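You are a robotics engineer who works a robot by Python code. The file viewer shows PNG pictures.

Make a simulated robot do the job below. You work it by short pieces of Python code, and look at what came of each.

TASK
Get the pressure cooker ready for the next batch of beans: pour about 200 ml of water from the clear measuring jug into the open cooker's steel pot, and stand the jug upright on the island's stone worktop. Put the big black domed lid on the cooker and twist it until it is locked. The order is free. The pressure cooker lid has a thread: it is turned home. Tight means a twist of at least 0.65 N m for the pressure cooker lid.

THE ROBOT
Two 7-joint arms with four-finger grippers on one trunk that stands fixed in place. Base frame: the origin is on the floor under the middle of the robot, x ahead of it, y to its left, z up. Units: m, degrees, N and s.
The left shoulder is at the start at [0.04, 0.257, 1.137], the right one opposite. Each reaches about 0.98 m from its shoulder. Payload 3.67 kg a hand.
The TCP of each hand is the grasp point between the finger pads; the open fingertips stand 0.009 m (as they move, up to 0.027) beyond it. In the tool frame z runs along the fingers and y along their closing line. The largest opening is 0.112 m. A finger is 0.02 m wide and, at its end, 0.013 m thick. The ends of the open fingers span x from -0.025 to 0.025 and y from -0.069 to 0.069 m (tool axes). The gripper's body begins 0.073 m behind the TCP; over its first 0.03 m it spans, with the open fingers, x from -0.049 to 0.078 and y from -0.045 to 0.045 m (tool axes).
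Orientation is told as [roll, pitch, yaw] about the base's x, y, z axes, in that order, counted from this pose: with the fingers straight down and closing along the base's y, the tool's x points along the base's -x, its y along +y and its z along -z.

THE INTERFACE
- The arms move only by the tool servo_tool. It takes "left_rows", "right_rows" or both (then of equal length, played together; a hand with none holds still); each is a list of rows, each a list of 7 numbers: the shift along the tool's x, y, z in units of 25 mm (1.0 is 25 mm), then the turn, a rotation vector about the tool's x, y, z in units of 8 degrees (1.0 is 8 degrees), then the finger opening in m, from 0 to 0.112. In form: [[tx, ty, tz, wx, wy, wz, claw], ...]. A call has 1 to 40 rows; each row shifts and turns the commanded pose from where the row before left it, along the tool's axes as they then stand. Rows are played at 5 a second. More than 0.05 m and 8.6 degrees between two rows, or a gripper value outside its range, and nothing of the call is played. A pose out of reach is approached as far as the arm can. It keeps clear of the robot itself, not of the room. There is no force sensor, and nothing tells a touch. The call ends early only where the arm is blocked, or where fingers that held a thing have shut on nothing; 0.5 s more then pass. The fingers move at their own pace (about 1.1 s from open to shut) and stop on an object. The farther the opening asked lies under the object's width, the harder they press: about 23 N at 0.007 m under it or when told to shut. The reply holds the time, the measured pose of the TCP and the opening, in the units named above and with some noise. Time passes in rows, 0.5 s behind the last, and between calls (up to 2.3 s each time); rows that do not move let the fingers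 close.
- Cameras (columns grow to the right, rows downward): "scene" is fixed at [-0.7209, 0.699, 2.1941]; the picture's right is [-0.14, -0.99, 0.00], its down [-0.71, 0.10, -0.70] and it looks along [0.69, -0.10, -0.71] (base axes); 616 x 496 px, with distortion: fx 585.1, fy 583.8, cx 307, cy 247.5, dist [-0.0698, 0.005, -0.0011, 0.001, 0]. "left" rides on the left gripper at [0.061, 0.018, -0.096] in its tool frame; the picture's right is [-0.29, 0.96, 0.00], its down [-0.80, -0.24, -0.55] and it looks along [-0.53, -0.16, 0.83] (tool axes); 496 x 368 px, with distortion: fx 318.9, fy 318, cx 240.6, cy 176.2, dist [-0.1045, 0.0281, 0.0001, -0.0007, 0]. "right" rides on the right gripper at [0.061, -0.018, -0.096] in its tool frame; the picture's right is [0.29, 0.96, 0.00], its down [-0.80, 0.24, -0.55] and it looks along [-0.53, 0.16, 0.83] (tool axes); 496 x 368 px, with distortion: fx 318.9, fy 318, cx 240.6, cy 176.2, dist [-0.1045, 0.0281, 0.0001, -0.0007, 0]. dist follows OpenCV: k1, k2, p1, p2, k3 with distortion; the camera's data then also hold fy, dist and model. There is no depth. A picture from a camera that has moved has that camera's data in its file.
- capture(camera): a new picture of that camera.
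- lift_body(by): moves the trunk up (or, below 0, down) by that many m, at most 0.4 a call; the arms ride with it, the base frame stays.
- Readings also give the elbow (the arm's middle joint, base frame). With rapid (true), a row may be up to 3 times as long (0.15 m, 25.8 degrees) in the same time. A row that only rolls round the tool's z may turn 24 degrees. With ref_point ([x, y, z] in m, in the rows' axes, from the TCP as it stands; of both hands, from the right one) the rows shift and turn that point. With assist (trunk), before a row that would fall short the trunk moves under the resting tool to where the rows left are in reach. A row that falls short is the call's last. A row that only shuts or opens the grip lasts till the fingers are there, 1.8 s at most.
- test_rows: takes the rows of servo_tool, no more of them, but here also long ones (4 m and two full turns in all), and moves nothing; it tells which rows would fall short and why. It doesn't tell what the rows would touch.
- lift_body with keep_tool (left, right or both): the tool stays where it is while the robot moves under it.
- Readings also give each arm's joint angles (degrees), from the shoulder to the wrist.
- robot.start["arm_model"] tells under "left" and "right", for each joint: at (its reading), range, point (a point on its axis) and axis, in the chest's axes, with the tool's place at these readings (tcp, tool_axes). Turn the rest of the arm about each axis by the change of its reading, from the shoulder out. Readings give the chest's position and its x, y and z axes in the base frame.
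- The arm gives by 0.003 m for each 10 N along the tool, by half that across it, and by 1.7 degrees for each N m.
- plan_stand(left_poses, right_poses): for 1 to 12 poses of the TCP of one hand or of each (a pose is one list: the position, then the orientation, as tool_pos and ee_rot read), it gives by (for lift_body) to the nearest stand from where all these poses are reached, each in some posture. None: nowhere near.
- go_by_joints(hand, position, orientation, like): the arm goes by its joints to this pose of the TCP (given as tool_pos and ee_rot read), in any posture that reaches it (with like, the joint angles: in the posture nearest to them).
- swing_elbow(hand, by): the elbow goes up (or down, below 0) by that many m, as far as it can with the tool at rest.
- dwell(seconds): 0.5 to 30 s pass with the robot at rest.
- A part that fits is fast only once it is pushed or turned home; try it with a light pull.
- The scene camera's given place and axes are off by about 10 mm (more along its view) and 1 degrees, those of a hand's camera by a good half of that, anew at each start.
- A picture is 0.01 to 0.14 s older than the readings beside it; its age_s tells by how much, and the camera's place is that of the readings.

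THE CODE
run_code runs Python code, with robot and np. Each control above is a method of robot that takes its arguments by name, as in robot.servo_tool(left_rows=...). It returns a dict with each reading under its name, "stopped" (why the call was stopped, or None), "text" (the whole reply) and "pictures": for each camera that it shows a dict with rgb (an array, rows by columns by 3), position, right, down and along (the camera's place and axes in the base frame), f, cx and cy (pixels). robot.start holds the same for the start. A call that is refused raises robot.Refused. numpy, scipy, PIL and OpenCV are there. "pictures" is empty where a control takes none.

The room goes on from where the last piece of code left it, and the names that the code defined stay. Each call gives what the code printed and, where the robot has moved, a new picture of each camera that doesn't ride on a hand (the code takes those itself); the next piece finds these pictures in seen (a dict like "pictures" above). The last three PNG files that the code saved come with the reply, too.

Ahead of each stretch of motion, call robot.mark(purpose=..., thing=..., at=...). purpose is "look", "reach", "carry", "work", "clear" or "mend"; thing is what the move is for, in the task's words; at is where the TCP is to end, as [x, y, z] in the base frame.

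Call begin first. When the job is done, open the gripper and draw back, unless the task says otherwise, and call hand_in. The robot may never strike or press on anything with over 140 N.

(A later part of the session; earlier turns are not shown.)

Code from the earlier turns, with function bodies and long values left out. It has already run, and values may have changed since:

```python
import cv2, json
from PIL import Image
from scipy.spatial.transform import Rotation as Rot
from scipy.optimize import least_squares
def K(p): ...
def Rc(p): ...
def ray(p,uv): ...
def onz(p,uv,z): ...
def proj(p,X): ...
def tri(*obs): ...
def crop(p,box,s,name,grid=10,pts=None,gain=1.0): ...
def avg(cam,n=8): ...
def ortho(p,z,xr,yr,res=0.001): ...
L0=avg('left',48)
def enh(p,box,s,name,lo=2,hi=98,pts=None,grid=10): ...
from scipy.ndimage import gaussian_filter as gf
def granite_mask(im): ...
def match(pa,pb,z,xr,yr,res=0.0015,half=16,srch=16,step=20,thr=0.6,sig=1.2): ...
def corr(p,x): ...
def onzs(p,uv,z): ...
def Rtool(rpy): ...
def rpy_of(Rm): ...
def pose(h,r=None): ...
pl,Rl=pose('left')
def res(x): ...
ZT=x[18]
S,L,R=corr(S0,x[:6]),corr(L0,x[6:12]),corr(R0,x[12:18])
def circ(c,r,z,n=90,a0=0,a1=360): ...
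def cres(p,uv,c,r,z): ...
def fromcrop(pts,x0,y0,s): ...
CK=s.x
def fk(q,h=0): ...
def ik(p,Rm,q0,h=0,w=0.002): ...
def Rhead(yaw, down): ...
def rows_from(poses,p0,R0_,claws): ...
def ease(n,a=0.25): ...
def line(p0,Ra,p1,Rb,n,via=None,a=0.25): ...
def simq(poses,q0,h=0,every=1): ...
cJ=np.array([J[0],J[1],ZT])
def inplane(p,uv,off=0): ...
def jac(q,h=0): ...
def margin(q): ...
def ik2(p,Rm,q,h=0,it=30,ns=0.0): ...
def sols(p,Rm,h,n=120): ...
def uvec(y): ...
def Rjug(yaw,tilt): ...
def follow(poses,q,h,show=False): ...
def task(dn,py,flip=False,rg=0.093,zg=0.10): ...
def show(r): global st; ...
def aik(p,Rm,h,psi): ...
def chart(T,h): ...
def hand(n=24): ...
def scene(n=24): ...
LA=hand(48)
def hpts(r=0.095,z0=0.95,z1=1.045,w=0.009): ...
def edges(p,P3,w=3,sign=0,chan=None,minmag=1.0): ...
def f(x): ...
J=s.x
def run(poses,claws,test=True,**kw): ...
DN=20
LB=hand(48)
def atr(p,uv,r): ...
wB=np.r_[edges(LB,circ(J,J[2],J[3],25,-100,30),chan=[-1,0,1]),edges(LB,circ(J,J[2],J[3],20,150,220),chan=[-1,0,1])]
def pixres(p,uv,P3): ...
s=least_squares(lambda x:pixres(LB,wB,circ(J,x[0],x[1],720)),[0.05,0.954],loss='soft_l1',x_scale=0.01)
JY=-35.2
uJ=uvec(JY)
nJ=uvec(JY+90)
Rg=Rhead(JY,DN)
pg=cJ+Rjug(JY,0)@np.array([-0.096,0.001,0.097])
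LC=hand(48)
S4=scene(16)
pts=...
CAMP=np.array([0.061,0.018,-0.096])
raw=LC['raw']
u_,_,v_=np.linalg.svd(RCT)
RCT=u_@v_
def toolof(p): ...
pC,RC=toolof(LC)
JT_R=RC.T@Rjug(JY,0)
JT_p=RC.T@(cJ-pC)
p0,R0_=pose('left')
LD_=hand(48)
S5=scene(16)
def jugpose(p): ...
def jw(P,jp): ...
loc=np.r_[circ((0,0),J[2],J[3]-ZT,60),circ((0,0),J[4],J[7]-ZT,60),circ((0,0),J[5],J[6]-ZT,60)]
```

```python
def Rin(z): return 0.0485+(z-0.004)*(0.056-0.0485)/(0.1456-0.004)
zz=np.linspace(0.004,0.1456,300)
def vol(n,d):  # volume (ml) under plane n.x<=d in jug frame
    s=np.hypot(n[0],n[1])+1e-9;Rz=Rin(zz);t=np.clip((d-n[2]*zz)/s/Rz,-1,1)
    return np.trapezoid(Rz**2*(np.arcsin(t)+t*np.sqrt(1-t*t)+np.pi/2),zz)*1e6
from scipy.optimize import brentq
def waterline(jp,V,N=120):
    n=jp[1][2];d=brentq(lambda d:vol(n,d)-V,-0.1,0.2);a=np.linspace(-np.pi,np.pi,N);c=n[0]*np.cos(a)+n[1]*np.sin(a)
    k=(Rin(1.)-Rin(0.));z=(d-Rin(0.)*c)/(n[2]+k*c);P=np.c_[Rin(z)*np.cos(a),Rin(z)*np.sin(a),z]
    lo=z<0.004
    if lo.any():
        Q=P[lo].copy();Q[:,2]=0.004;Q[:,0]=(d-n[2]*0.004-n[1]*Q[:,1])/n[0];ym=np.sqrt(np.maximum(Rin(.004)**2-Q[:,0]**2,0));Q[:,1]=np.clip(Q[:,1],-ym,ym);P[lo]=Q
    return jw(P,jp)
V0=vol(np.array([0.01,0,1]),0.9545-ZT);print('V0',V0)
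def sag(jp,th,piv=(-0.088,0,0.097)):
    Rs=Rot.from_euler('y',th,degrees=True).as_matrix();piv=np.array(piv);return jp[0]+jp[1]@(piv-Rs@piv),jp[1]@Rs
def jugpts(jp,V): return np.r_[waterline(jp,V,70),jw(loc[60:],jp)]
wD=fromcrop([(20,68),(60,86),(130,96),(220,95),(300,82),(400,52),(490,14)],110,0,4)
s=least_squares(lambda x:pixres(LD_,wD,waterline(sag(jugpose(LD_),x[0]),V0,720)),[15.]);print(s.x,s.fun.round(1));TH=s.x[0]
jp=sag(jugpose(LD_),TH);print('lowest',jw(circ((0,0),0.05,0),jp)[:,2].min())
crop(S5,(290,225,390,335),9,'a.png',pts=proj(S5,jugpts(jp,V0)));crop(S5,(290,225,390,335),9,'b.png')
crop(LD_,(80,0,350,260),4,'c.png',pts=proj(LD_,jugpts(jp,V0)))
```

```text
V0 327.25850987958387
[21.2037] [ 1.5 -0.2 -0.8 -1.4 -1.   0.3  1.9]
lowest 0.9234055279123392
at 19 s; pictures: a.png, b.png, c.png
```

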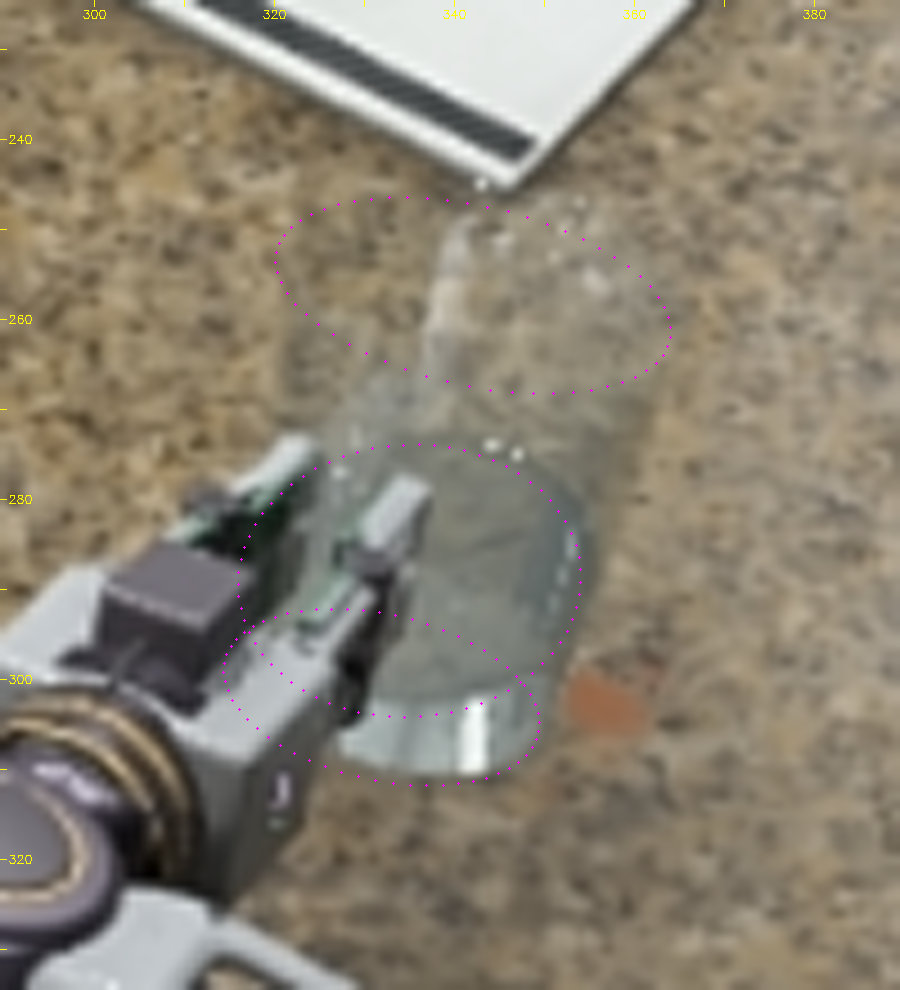

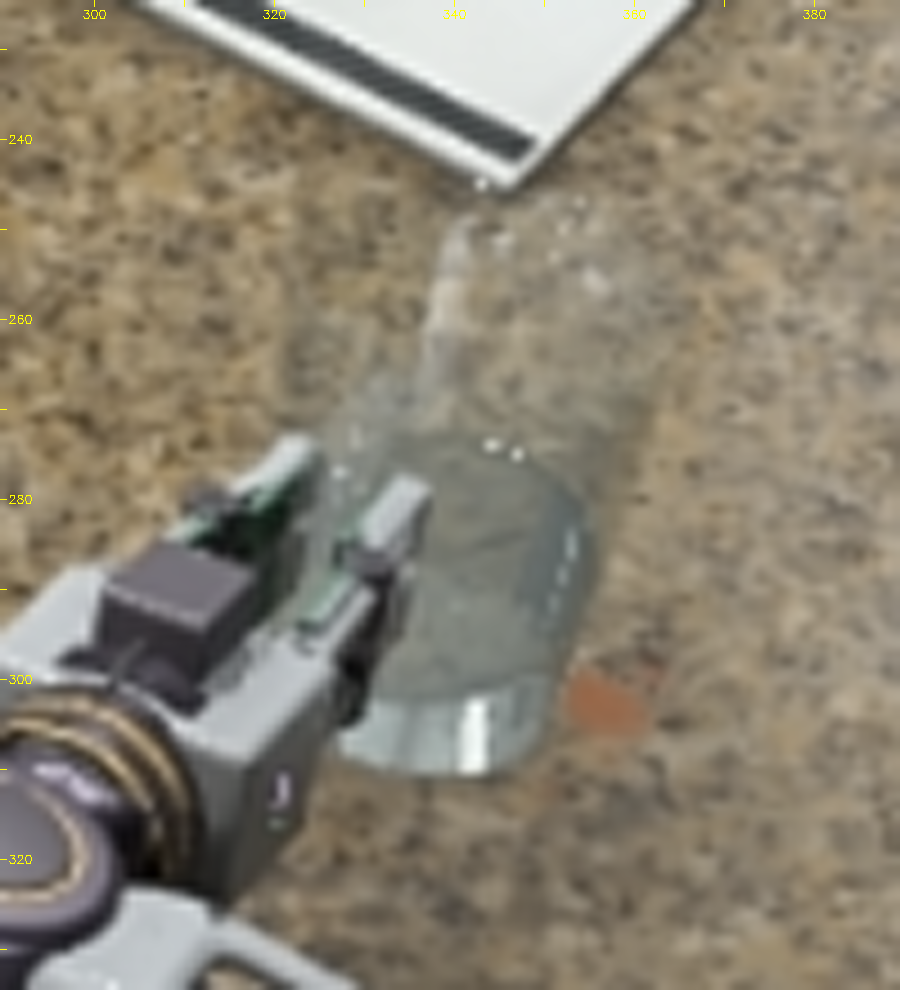

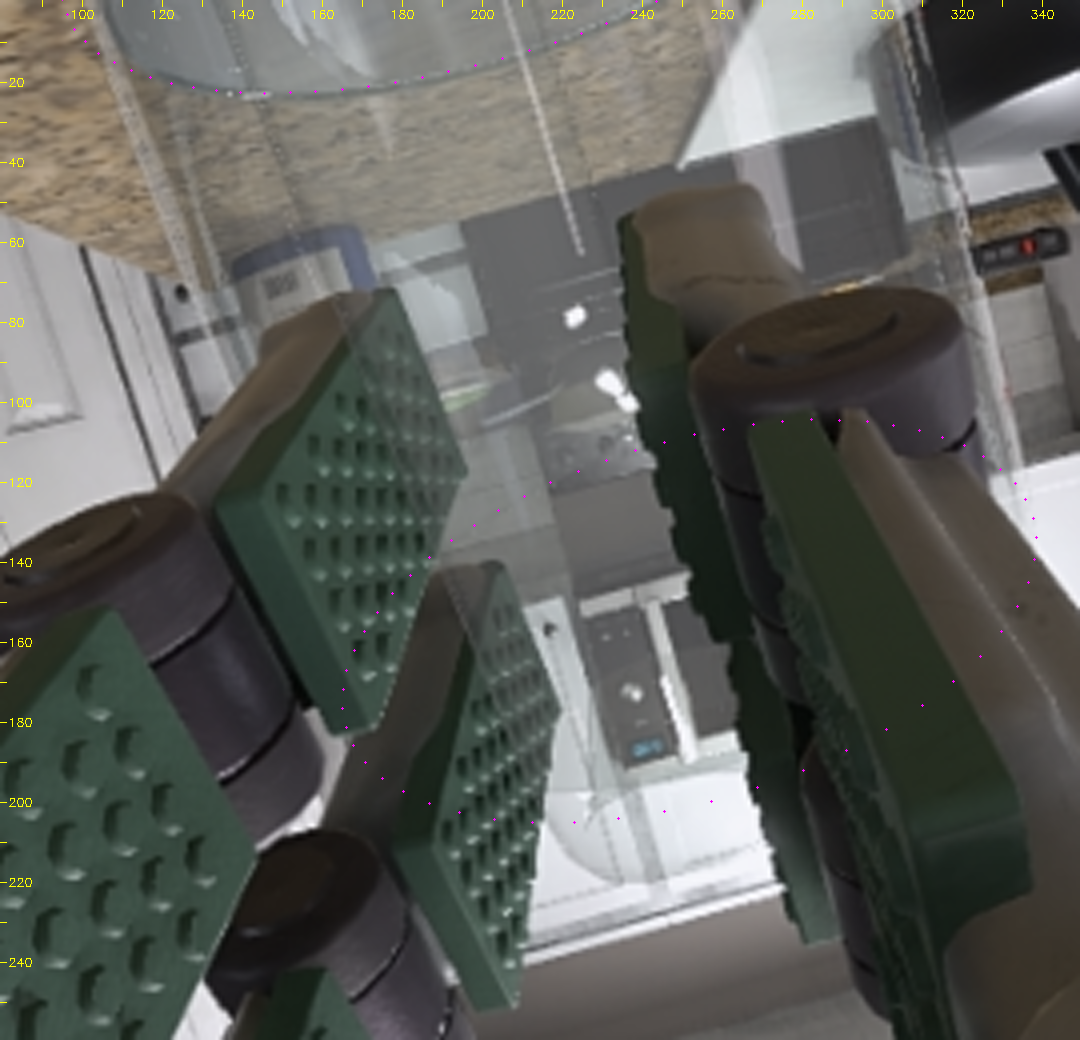

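```python
LE=hand(48);S6=scene(48)
print(robot.capture(camera='left')['taken'])
crop(LE,(80,0,350,260),4,'a.png',pts=proj(LD_,jugpts(jp,V0)))
crop(S6,(290,225,390,335),9,'b.png')
d=abs(LE['rgb'].astype(float)-LD_['rgb']).mean(2);print(d.mean(),d.max())
q=dict(LE);q['rgb']=np.repeat(np.clip(d*8,0,255)[...,None],3,2).astype(np.uint8);crop(q,(80,0,350,260),4,'c.png')
```

```text
0.6162177857643759 2.0
at 19 s; pictures: a.png, b.png, c.png
```

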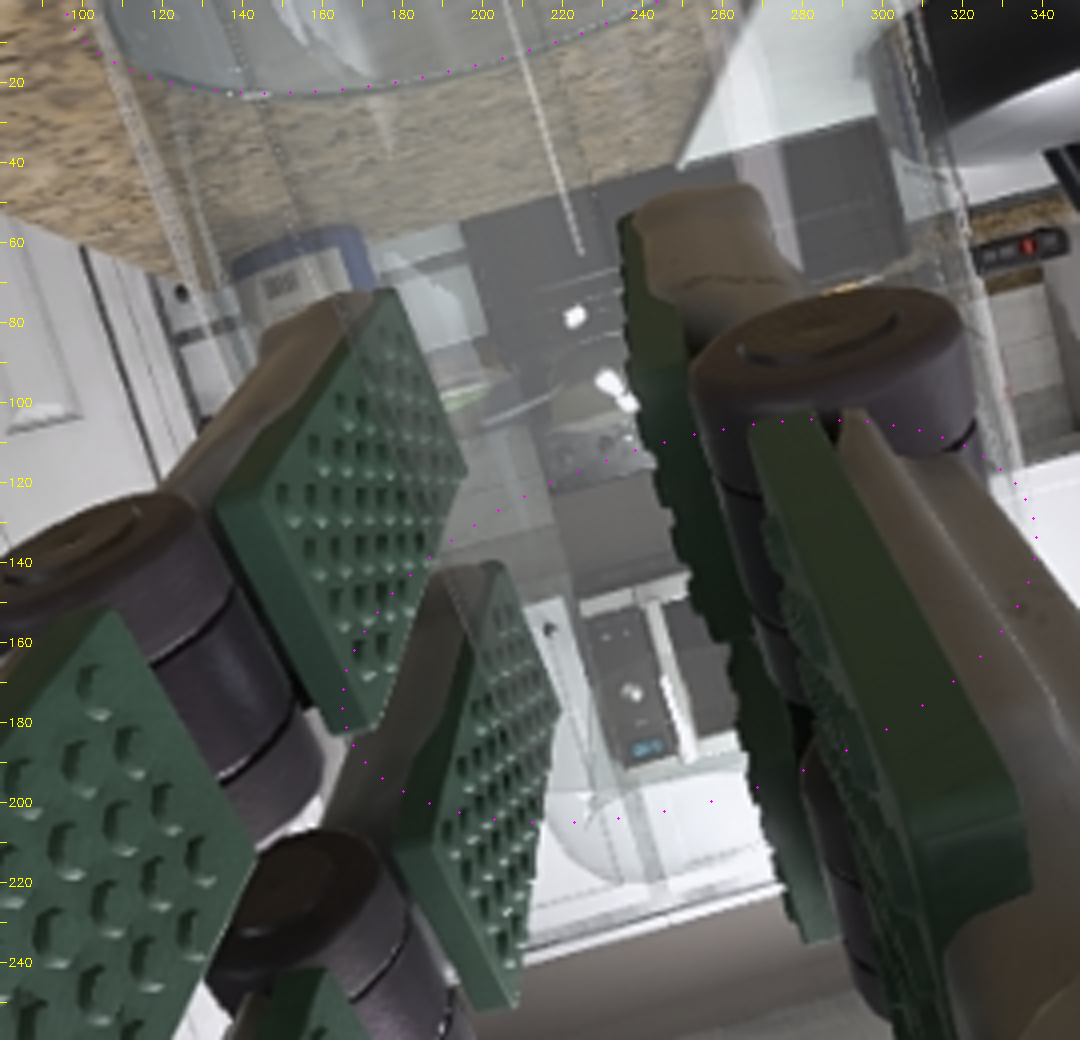

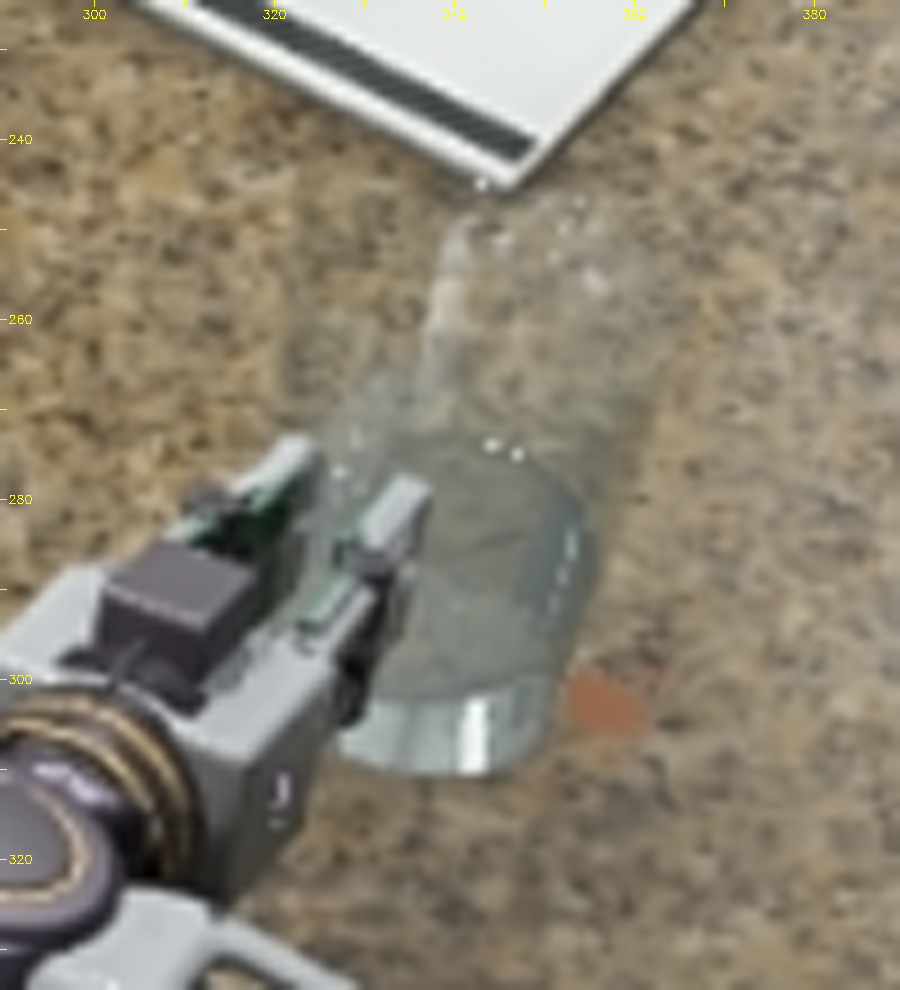

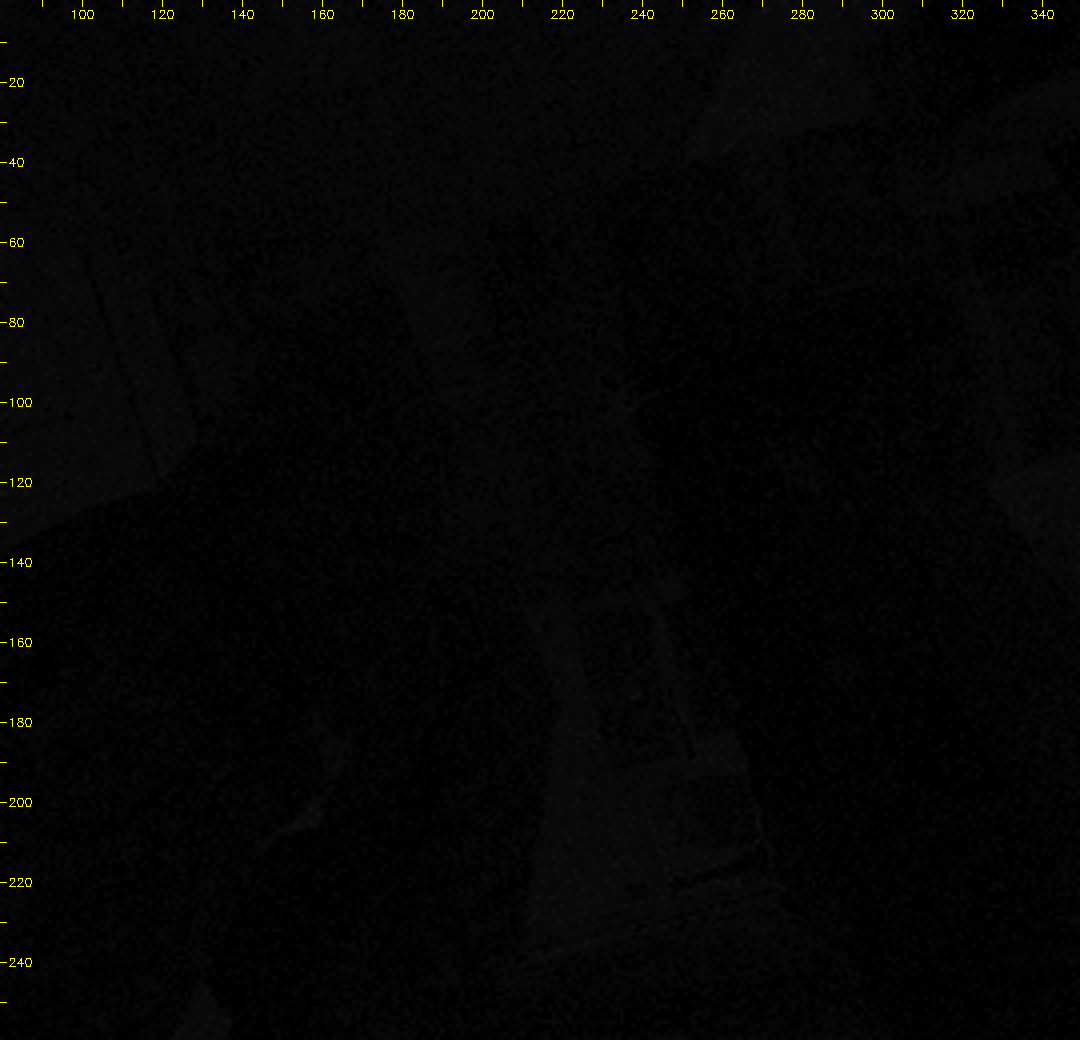

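```python
r=robot.dwell(seconds=1.0);show(r)
LE=hand(48);S6=scene(48)
def inhand(jp,x): # sag deg, shift along jug x, z (m), sideways
    a,b=sag(jp,x[0]);return a+jp[1]@np.array([x[1],x[3] if len(x)>3 else 0,x[2]]),b
e0=edges(LD_,waterline(jp,V0,120)[35:75],w=4,chan=[-1,0,1]);e1=edges(LE,waterline(jp,V0,120)[35:75],w=4,chan=[-1,0,1])
print(pixres(LD_,e0,waterline(jp,V0,720)).round(1),pixres(LD_,e1,waterline(jp,V0,720)).round(1))
wS6=fromcrop([(400,437),(450,434),(520,450),(570,490),(592,545),(560,660),(490,692),(430,701),(385,697)],290,225,9)
bS6=fromcrop([(345,750),(385,767),(440,776),(490,771),(530,750)],290,225,9)
J0=jugpose(LE)
def f(x):
    j=inhand(J0,x);W=waterline(j,V0,720)
    return np.r_[pixres(LE,e1,W)*.5,pixres(S6,wS6,W),pixres(S6,bS6,jw(circ((0,0),0.049,0.004,720),j)),x[3]/0.002]
s=least_squares(f,[20,0,0,0],x_scale=[1,.001,.001,.001],diff_step=1e-3);print(s.x,s.fun.round(1),np.sqrt(np.diag(np.linalg.inv(s.jac.T@s.jac))));XH=s.x
jp=inhand(J0,XH);print('lowest',jw(circ((0,0),0.05,0),jp)[:,2].min())
crop(S6,(290,225,390,335),9,'a.png',pts=proj(S6,jugpts(jp,V0)))
crop(LE,(80,0,350,260),4,'c.png',pts=proj(LE,jugpts(jp,V0)))
```

```text
stopped: None | t 19.8 [0.2367, 0.5249, 1.0653] [0.2, -70.1, -35.6] open 0.0212 q [-38.0, 5.1, 65.8, 115.6, 106.8, -91.2, -80.3] elbow [-0.1624, 0.3183, 1.0987] chest [0.0031, 0.0021, 1.3811]
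[-1.1 -1.2 -1.2 -1.1 -1.  -1.9 -2.  -2.  -2.3 -2.5 -2.5 -2.6 -2.7 -2.4
 -2.4 -2.6 -2.6 -2.7 -2.3 -2.3 -2.6 -2.5 -1.8 -2.  -2.1 -1.5 -1.6 -1.7
 -1.4 -1.3 -1.4 -1.2] [ 1.7  1.6  1.4  1.5  1.4  1.1  1.   0.7  0.6  0.8  0.5  0.7  0.4 -0.3
  0.2 -0.2 -0.5 -0.3 -0.6 -0.8 -0.5 -0.4 -0.6 -0.4 -0.4 -0.3 -0.7 -0.6
 -0.1 -0.6 -0.7 -0.7]
[23.1144  0.0119 -0.0005 -0.0007] [ 0.   0.1  0.1  0.2  0.3  0.2  0.2  0.1  0.1  0.2  0.1  0.3  0.2 -0.2
  0.1 -0.1 -0.2 -0.1 -0.2 -0.3 -0.1 -0.1 -0.2 -0.1 -0.1 -0.  -0.2 -0.2
  0.1 -0.1 -0.2 -0.2  0.6  0.3 -0.2 -0.2  0.1 -1.2 -0.1  0.2  0.5  0.4
 -0.2 -0.5 -0.4  0.1 -0.3] [3.3509 0.0042 0.0036 0.0009]
lowest 0.9197729580508159
at 20 s; pictures: scene, a.png, c.png
```

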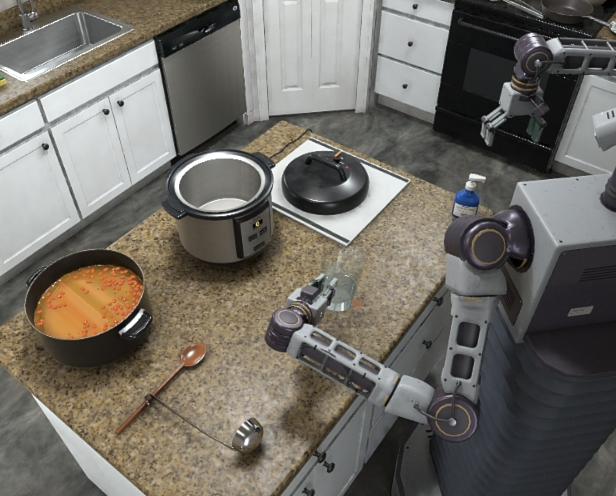

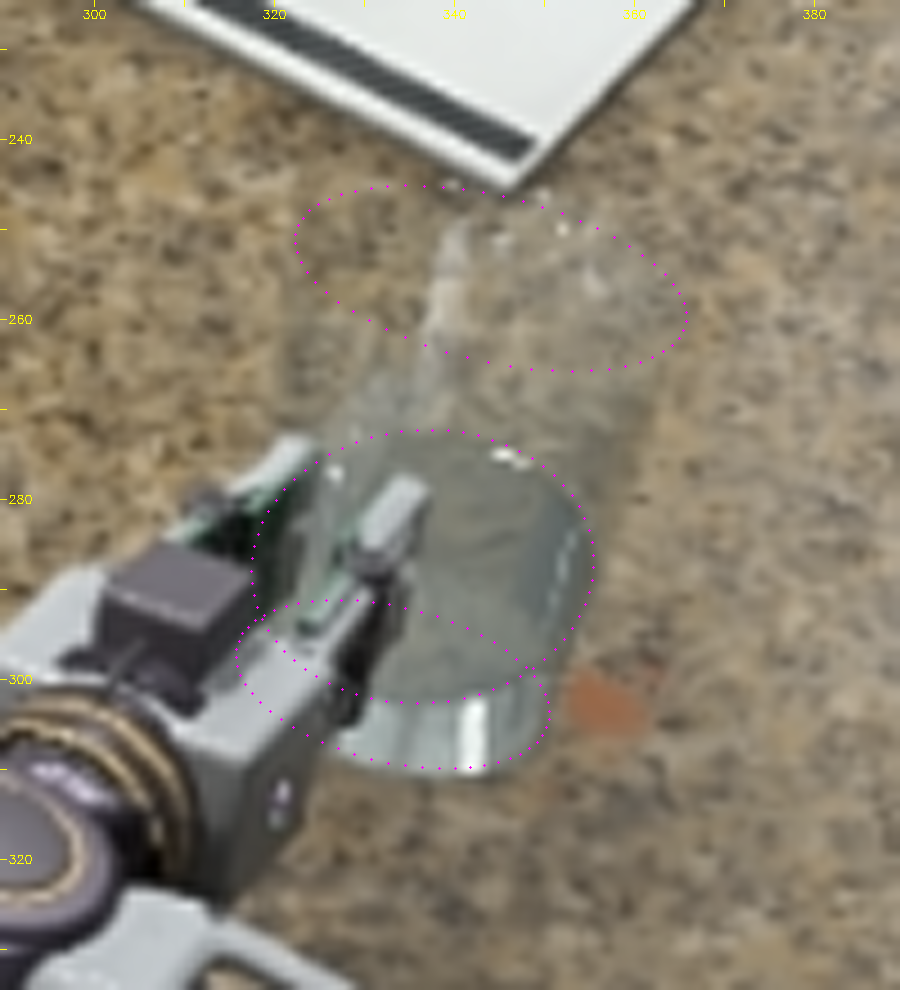

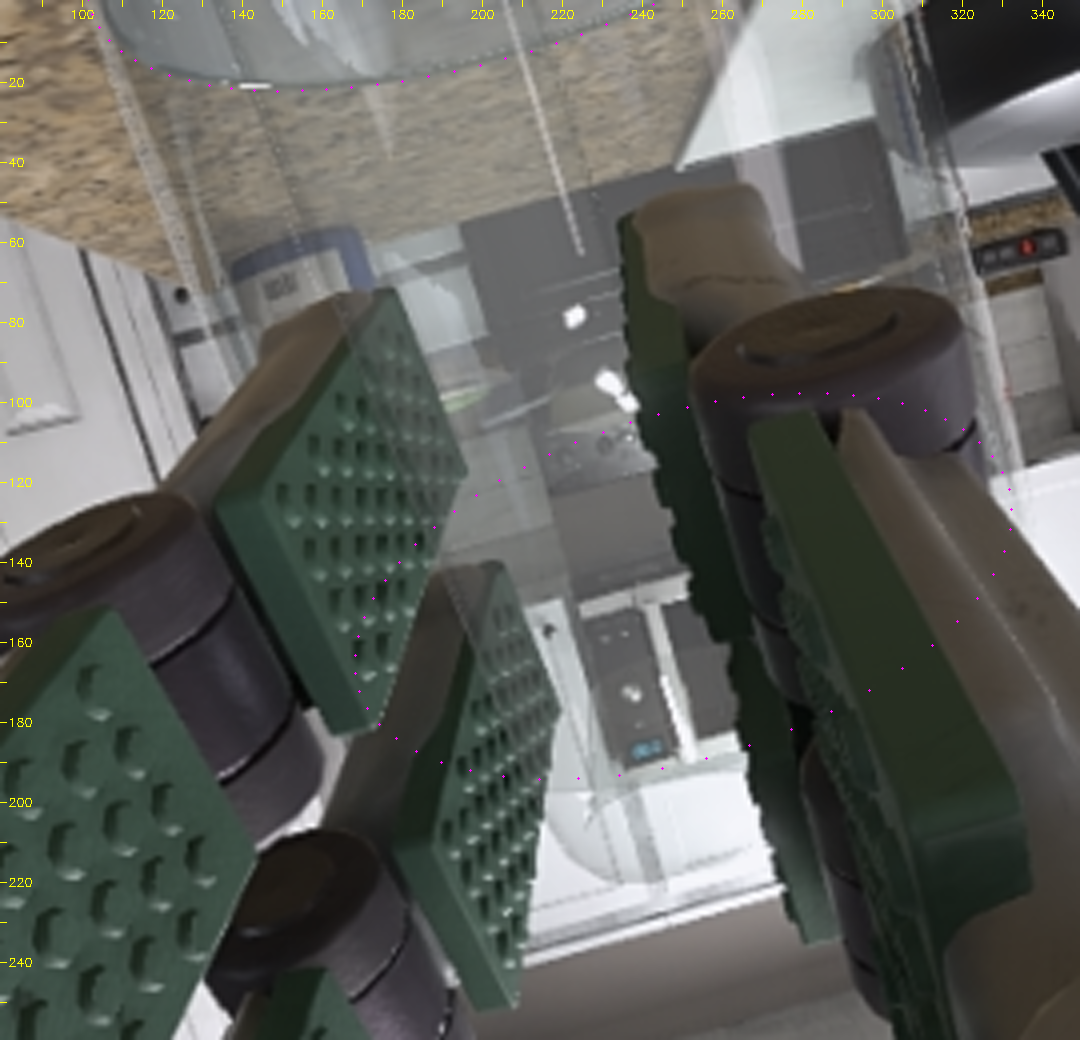

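```python
def toolcam(p):
    q=dict(p);a,b=toolof(p);q['position']=b.T@(p['position']-a)
    for k in('right','down','along'): q[k]=b.T@p[k]
    return q
def planeview(p,y,zr=(-0.03,0.06),xr=(-0.06,0.06),res=0.00015):
    q=toolcam(p);xs=np.arange(xr[0],xr[1],res);zs=np.arange(zr[0],zr[1],res);X,Z=np.meshgrid(xs,zs,indexing='ij')
    uv=proj(q,np.c_[X.ravel(),np.full(X.size,y),Z.ravel()]).astype(np.float32)
    im=cv2.remap(p['rgb'],uv[:,0].reshape(X.shape),uv[:,1].reshape(X.shape),cv2.INTER_CUBIC)
    g=im.astype(float);g=np.clip(g+2.5*(gf(g,(1.5,1.5,0))-gf(g,(12,12,0))),0,255).astype(np.uint8)
    for v in np.arange(-0.05,0.06,0.01):
        i=int((v-xr[0])/res);cv2.putText(g,'- %d'%round(v*1000),(0,i+4),0,0.4,(255,255,0),1)
        j=int((v-zr[0])/res);cv2.putText(g,'|%d'%round(v*1000),(j-1,10),0,0.4,(255,255,0),1)
    return g
Image.fromarray(np.hstack([planeview(LC,-0.0106),planeview(LE,-0.0106)])).save('a.png')
print(toolcam(LE)['position'])
```

```text
[ 0.0506  0.0214 -0.0912]
at 20 s; pictures: a.png
```

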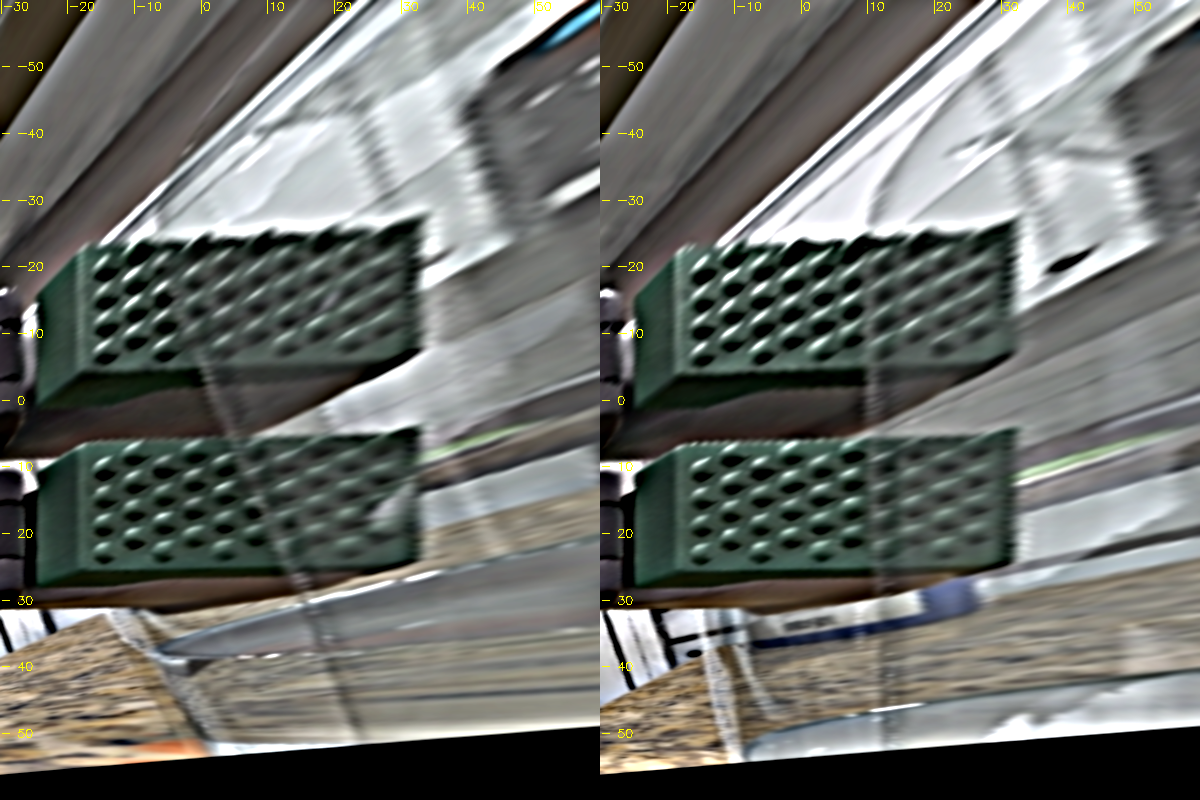

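```python
JT_R0,JT_p0=JT_R.copy(),JT_p.copy()
a,b=sag((JT_p0,JT_R0),20.5,(-0.092,0,0.074));JT_p,JT_R=a+b@[0,0,-0.002],b
jp=jugpose(LE);W=waterline(jp,V0,720)
print(pixres(LE,e1,W).round(1),pixres(S6,wS6,W).round(1),pixres(S6,bS6,jw(circ((0,0),0.049,0.004,720),jp)).round(1))
print('tcp in jug',JT_R.T@-JT_p,'jug ypr',Rot.from_matrix(jp[1]).as_euler('ZYX',degrees=True),'lowest',jw(circ((0,0),0.05,0),jp)[:,2].min())
def tool_for(jo,jR): Rm=jR@JT_R.T;return jo-Rm@JT_p,Rm
LIP=np.array([0.068,0,0.1456]);HEEL=np.array([0.05,0,0])
surf=np.concatenate([circ((0,0),Rin(z)+0.003,z,36) for z in np.linspace(0,0.146,16)]+[[LIP,[-0.095,0,0.02]]])
def clear(j):
    P=jw(surf,j);r=np.hypot(P[:,0]-CK[0],P[:,1]-CK[1]);dr=np.maximum(0,np.maximum(0.11-r,r-0.17));return np.hypot(dr,np.maximum(0,P[:,2]-1.15)).min()
for t in range(48,84,3):
    n=np.array([-np.sin(np.radians(t)),0,np.cos(np.radians(t))]);print(t,round(vol(n,n@LIP)),round(vol(n,n@[0.056,0,0.1456])),end=' | ')
PY=-5
def pourpose(t):
    xy=CK[:2]-0.03*uvec(PY)[:2]-0.005*uvec(85)[:2];jR=Rjug(PY,t)
    z=brentq(lambda z:clear((np.r_[xy,z]-jR@LIP,jR))-0.022,1.1,1.5);return np.r_[xy,z]-jR@LIP,jR
print()
for t in (45,55,65,75,80): j=pourpose(t);print(t,jw(LIP,j),tool_for(*j)[0])
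mj=lambda t:(lambda t:t**3*(10-15*t+6*t*t))(np.clip(t,0,1));ss=lambda t:(lambda t:t*t*(3-2*t))(np.clip(t,0,1))
p0,R0_=pose('left');j0=(p0+R0_@JT_p,R0_@JT_R);y0,t0,_=Rot.from_matrix(j0[1]).as_euler('ZYX',degrees=True)
h0=jw(HEEL,j0);h1=jw(HEEL,pourpose(46));N=30;JP=[]
for t in np.arange(1,N+1)/N:
    s=ss(t);B=[h0,h0+[0,0,0.22],np.r_[h0[:2]*0.75+h1[:2]*0.25,h1[2]+0.05],h1]
    h=(1-s)**3*B[0]+3*s*(1-s)**2*B[1]+3*s*s*(1-s)*B[2]+s**3*B[3]
    jR=Rjug(y0+(PY-y0)*ss((t-0.15)/0.8),t0+8*ss(t/0.25)+(46-8-t0)*ss((t-0.6)/0.4));JP.append((h-jR@HEEL,jR))
path=[tool_for(*j) for j in JP]
print([round(clear(j),3) for j in JP]);print(np.array([p for p,_ in path])[::3])
print(robot.test_rows(left_rows=rows_from(path+[tool_for(*pourpose(t)) for t in range(50,86,4)],p0,R0_,0.0))['text'])
```

```text
[-2.8 -2.7 -2.7 -2.4 -2.3 -2.5 -2.6 -2.7 -2.7 -2.4 -2.6 -2.3 -2.6 -3.2
 -2.7 -3.1 -3.3 -3.  -3.3 -3.5 -3.1 -3.  -3.2 -3.  -3.  -2.8 -3.2 -3.1
 -2.6 -3.1 -3.3 -3.2] [-0.1 -0.5 -1.1 -1.1 -0.6 -1.1  0.1  0.5  0.8] [1.4 0.7 0.2 0.1 0.2]
tcp in jug [-0.104   0.0009  0.097 ] jug ypr [-35.6536  20.6311   0.3554] lowest 0.9197671396012349
48 539 654 | 51 471 597 | 54 399 533 | 57 330 465 | 60 266 399 | 63 207 334 | 66 153 274 | 69 107 218 | 72 67 166 | 75 35 119 | 78 12 78 | 81 1 42 | 
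45 [0.5778 0.7624 1.2631] [0.4225 0.7769 1.3504]
55 [0.5778 0.7624 1.2418] [0.4399 0.7754 1.3548]
65 [0.5778 0.7624 1.2184] [0.4616 0.7735 1.3537]
75 [0.5778 0.7624 1.193 ] [0.4868 0.7713 1.3465]
80 [0.5778 0.7624 1.1799] [0.5004 0.7701 1.3408]
[np.float64(0.185), np.float64(0.185), np.float64(0.184), np.float64(0.184), np.float64(0.182), np.float64(0.181), np.float64(0.178), np.float64(0.176), np.float64(0.174), np.float64(0.171), np.float64(0.168), np.float64(0.163), np.float64(0.157), np.float64(0.15), np.float64(0.142), np.float64(0.132), np.float64(0.121), np.float64(0.108), np.float64(0.095), np.float64(0.081), np.float64(0.068), np.float64(0.055), np.float64(0.044), np.float64(0.036), np.float64(0.031), np.float64(0.028), np.float64(0.026), np.float64(0.024), np.float64(0.022), np.float64(0.022)]
[[0.2378 0.5247 1.0682]
 [0.2465 0.5192 1.1044]
 [0.2552 0.5166 1.1623]
 [0.258  0.5248 1.2227]
 [0.2654 0.544  1.2777]
 [0.2796 0.5773 1.3181]
 [0.3016 0.6244 1.3407]
 [0.3389 0.6782 1.3522]
 [0.3827 0.7308 1.3545]
 [0.4162 0.7683 1.352 ]]
every row is in reach
at 20 s; pictures: scene
```

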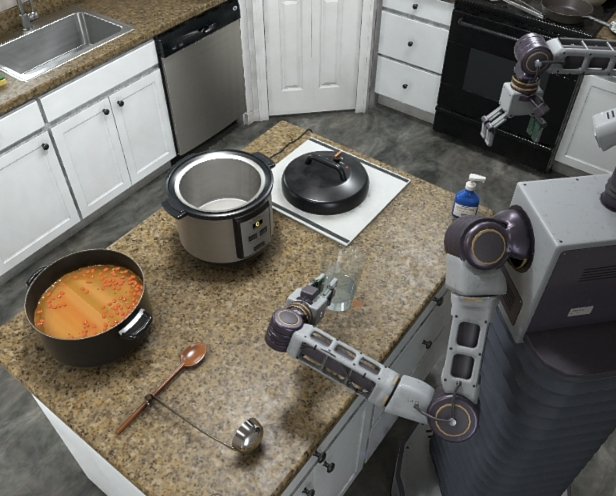

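```python
robot.mark(purpose='carry',thing='clear measuring jug',at=path[-1][0].round(3).tolist())
r=run(path,0.0)
LF=hand(32);S7=scene(48)
jp=jugpose(LF);print(Rot.from_matrix(jp[1]).as_euler('ZYX',degrees=True),jw(LIP,jp))
ckp=np.r_[circ(CK,CK[2],CK[3]),circ(CK,CK[4],CK[3])]
crop(LF,(0,0,496,368),2,'a.png',grid=20,pts=proj(LF,np.r_[jugpts(jp,V0),ckp]))
crop(S7,(170,120,290,240),8,'b.png',pts=proj(S7,jugpts(jp,V0)))
Image.fromarray(np.hstack([planeview(LE,-0.0106),planeview(LF,-0.0106)])).save('c.png')
```

```text
max step 23.4 mm 2.5 deg 30 rows
stopped: None | t 26.9 [0.4195, 0.7778, 1.3524] [-0.5, -44.8, -4.1] open 0.0212 q [-44.1, 68.5, 81.1, 87.5, 92.9, -83.4, -27.4] elbow [-0.0244, 0.5928, 1.3086] chest [0.0043, 0.0034, 1.3801]
err mm [-4.5  1.   1.3] deg [-0.29 -0.31  0.25]
[-5.0595 45.8684 -0.3614] [0.5743 0.7635 1.261 ]
at 27 s; pictures: scene, a.png, b.png, c.png
```

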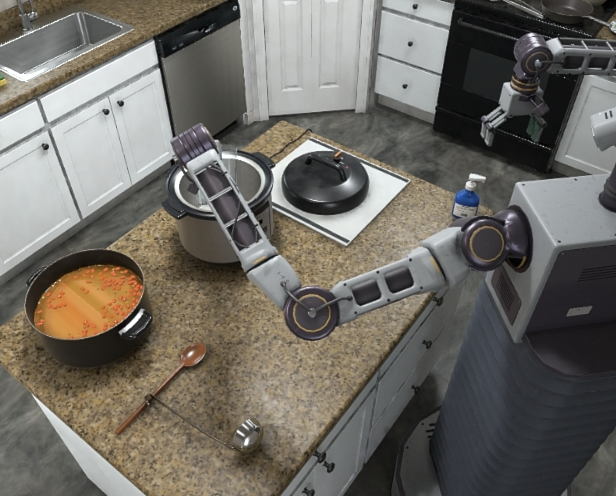

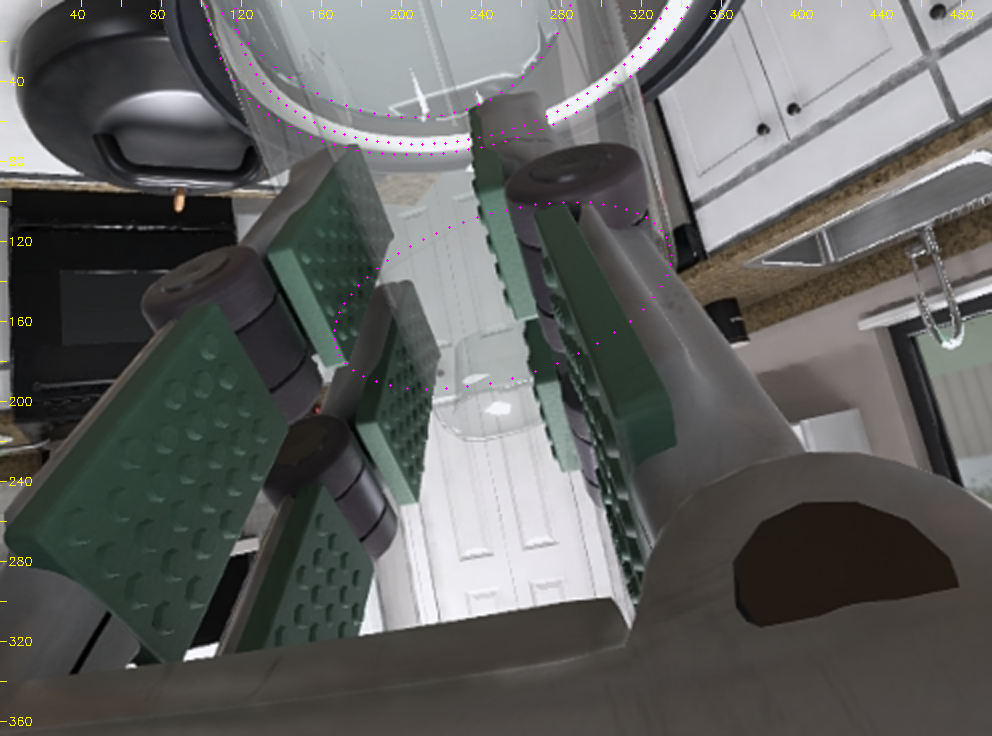

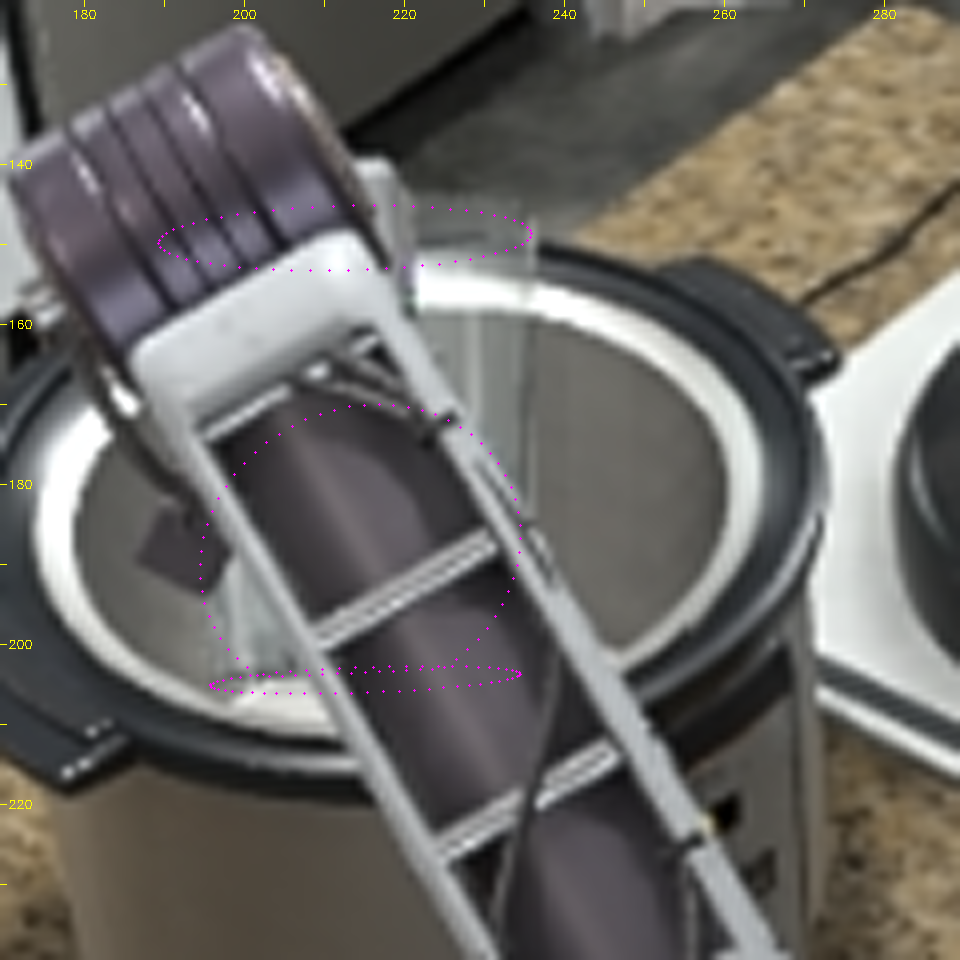

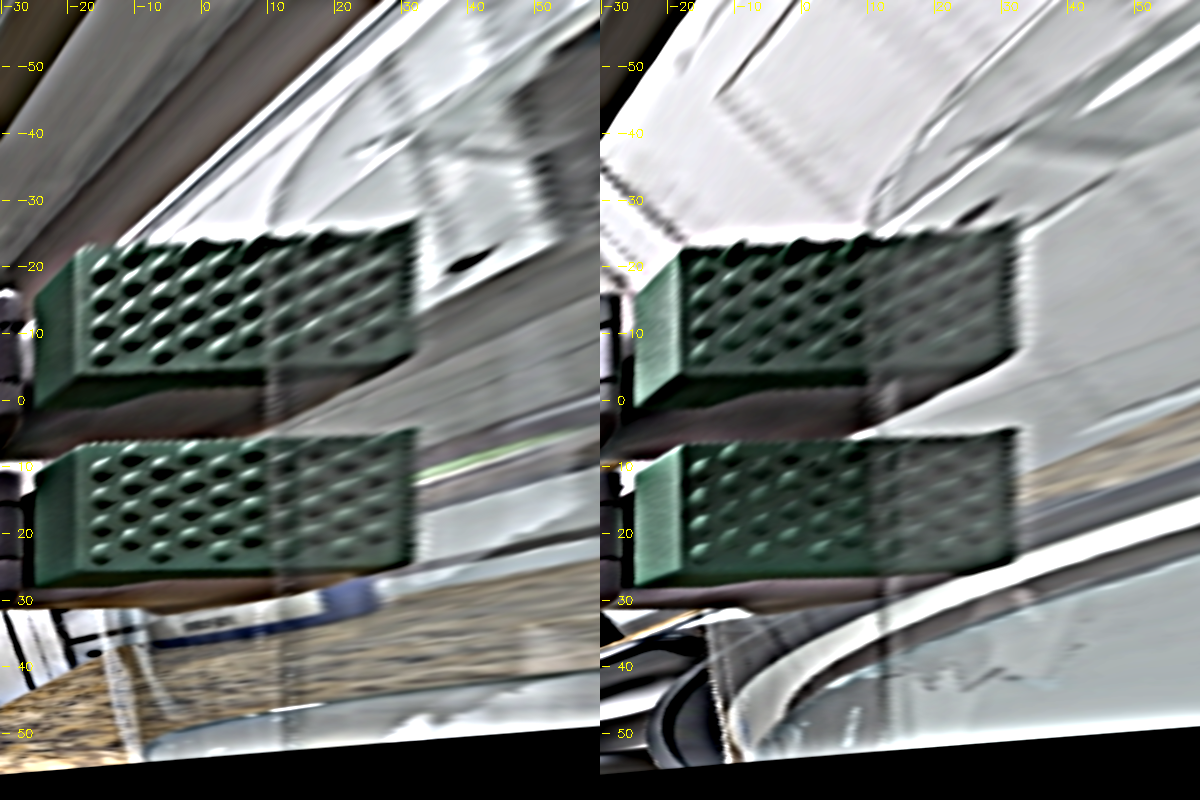

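```python
LF=hand(48);jp=jugpose(LF);print(Rot.from_matrix(jp[1]).as_euler('ZYX',degrees=True),jw(LIP,jp),proj(LF,jw(LIP,jp)))
crop(LF,(90,0,350,150),4,'a.png')
crop(LF,(90,0,350,150),4,'b.png',pts=proj(LF,np.r_[jugpts(jp,V0),[jw(LIP,jp)]]))
```

```text
[-5.0595 45.8684 -0.3614] [0.5743 0.7635 1.261 ] [[245.2668 102.4629]]
at 27 s; pictures: a.png, b.png
```

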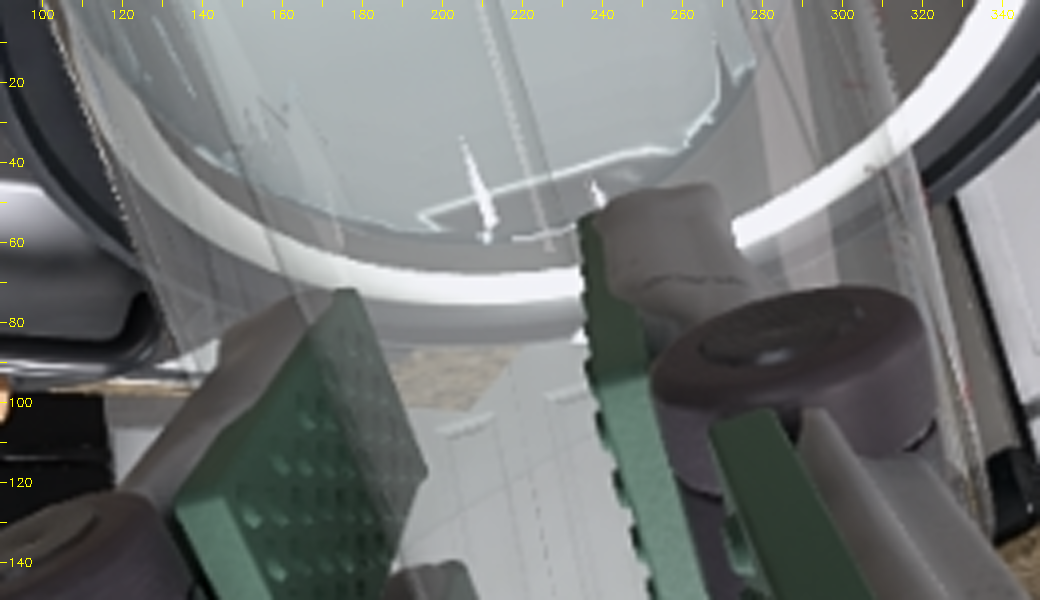

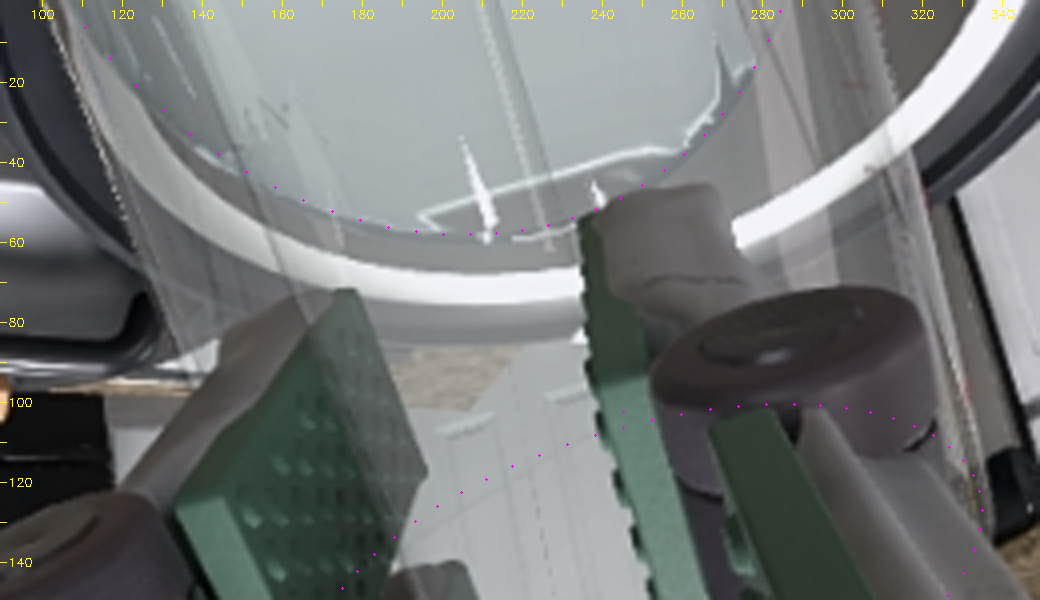

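```python
JT_p=JT_p+JT_R@[0,0,0.001]
ts=46+(63-46)*ease(18,0.3);path=[tool_for(*pourpose(t)) for t in ts]
p0,R0_=pose('left');off=p0-tool_for(*pourpose(46))[0]
path=[(p+off*(1-s),Rm) for (p,Rm),s in zip(path,ease(18,0.3))]
robot.mark(purpose='work',thing='clear measuring jug',at=path[-1][0].round(3).tolist())
r=run(path,0.0)
LG=hand(24);S8=scene(24);jp=jugpose(LG);print(Rot.from_matrix(jp[1]).as_euler('ZYX',degrees=True),jw(LIP,jp))
crop(LG,(90,0,350,200),4,'a.png',pts=proj(LG,np.r_[waterline(jp,V0,70),waterline(jp,207,70),[jw(LIP,jp)]]))
crop(S8,(170,120,290,240),8,'b.png')
```

```text
max step 3.2 mm 1.3 deg 18 rows
stopped: None | t 30.8 [0.4582, 0.7739, 1.3554] [0.4, -27.3, -4.9] open 0.0212 q [-46.8, 83.3, 78.1, 76.6, 89.0, -93.8, -24.3] elbow [0.0354, 0.6117, 1.3692] chest [0.0048, 0.0034, 1.3801]
err mm [ 2.1 -0.1  1.5] deg [ 0.36  0.14 -0.03]
[-4.3287 63.307   0.8434] [0.5792 0.7637 1.2241]
at 33 s; pictures: scene, a.png, b.png
```

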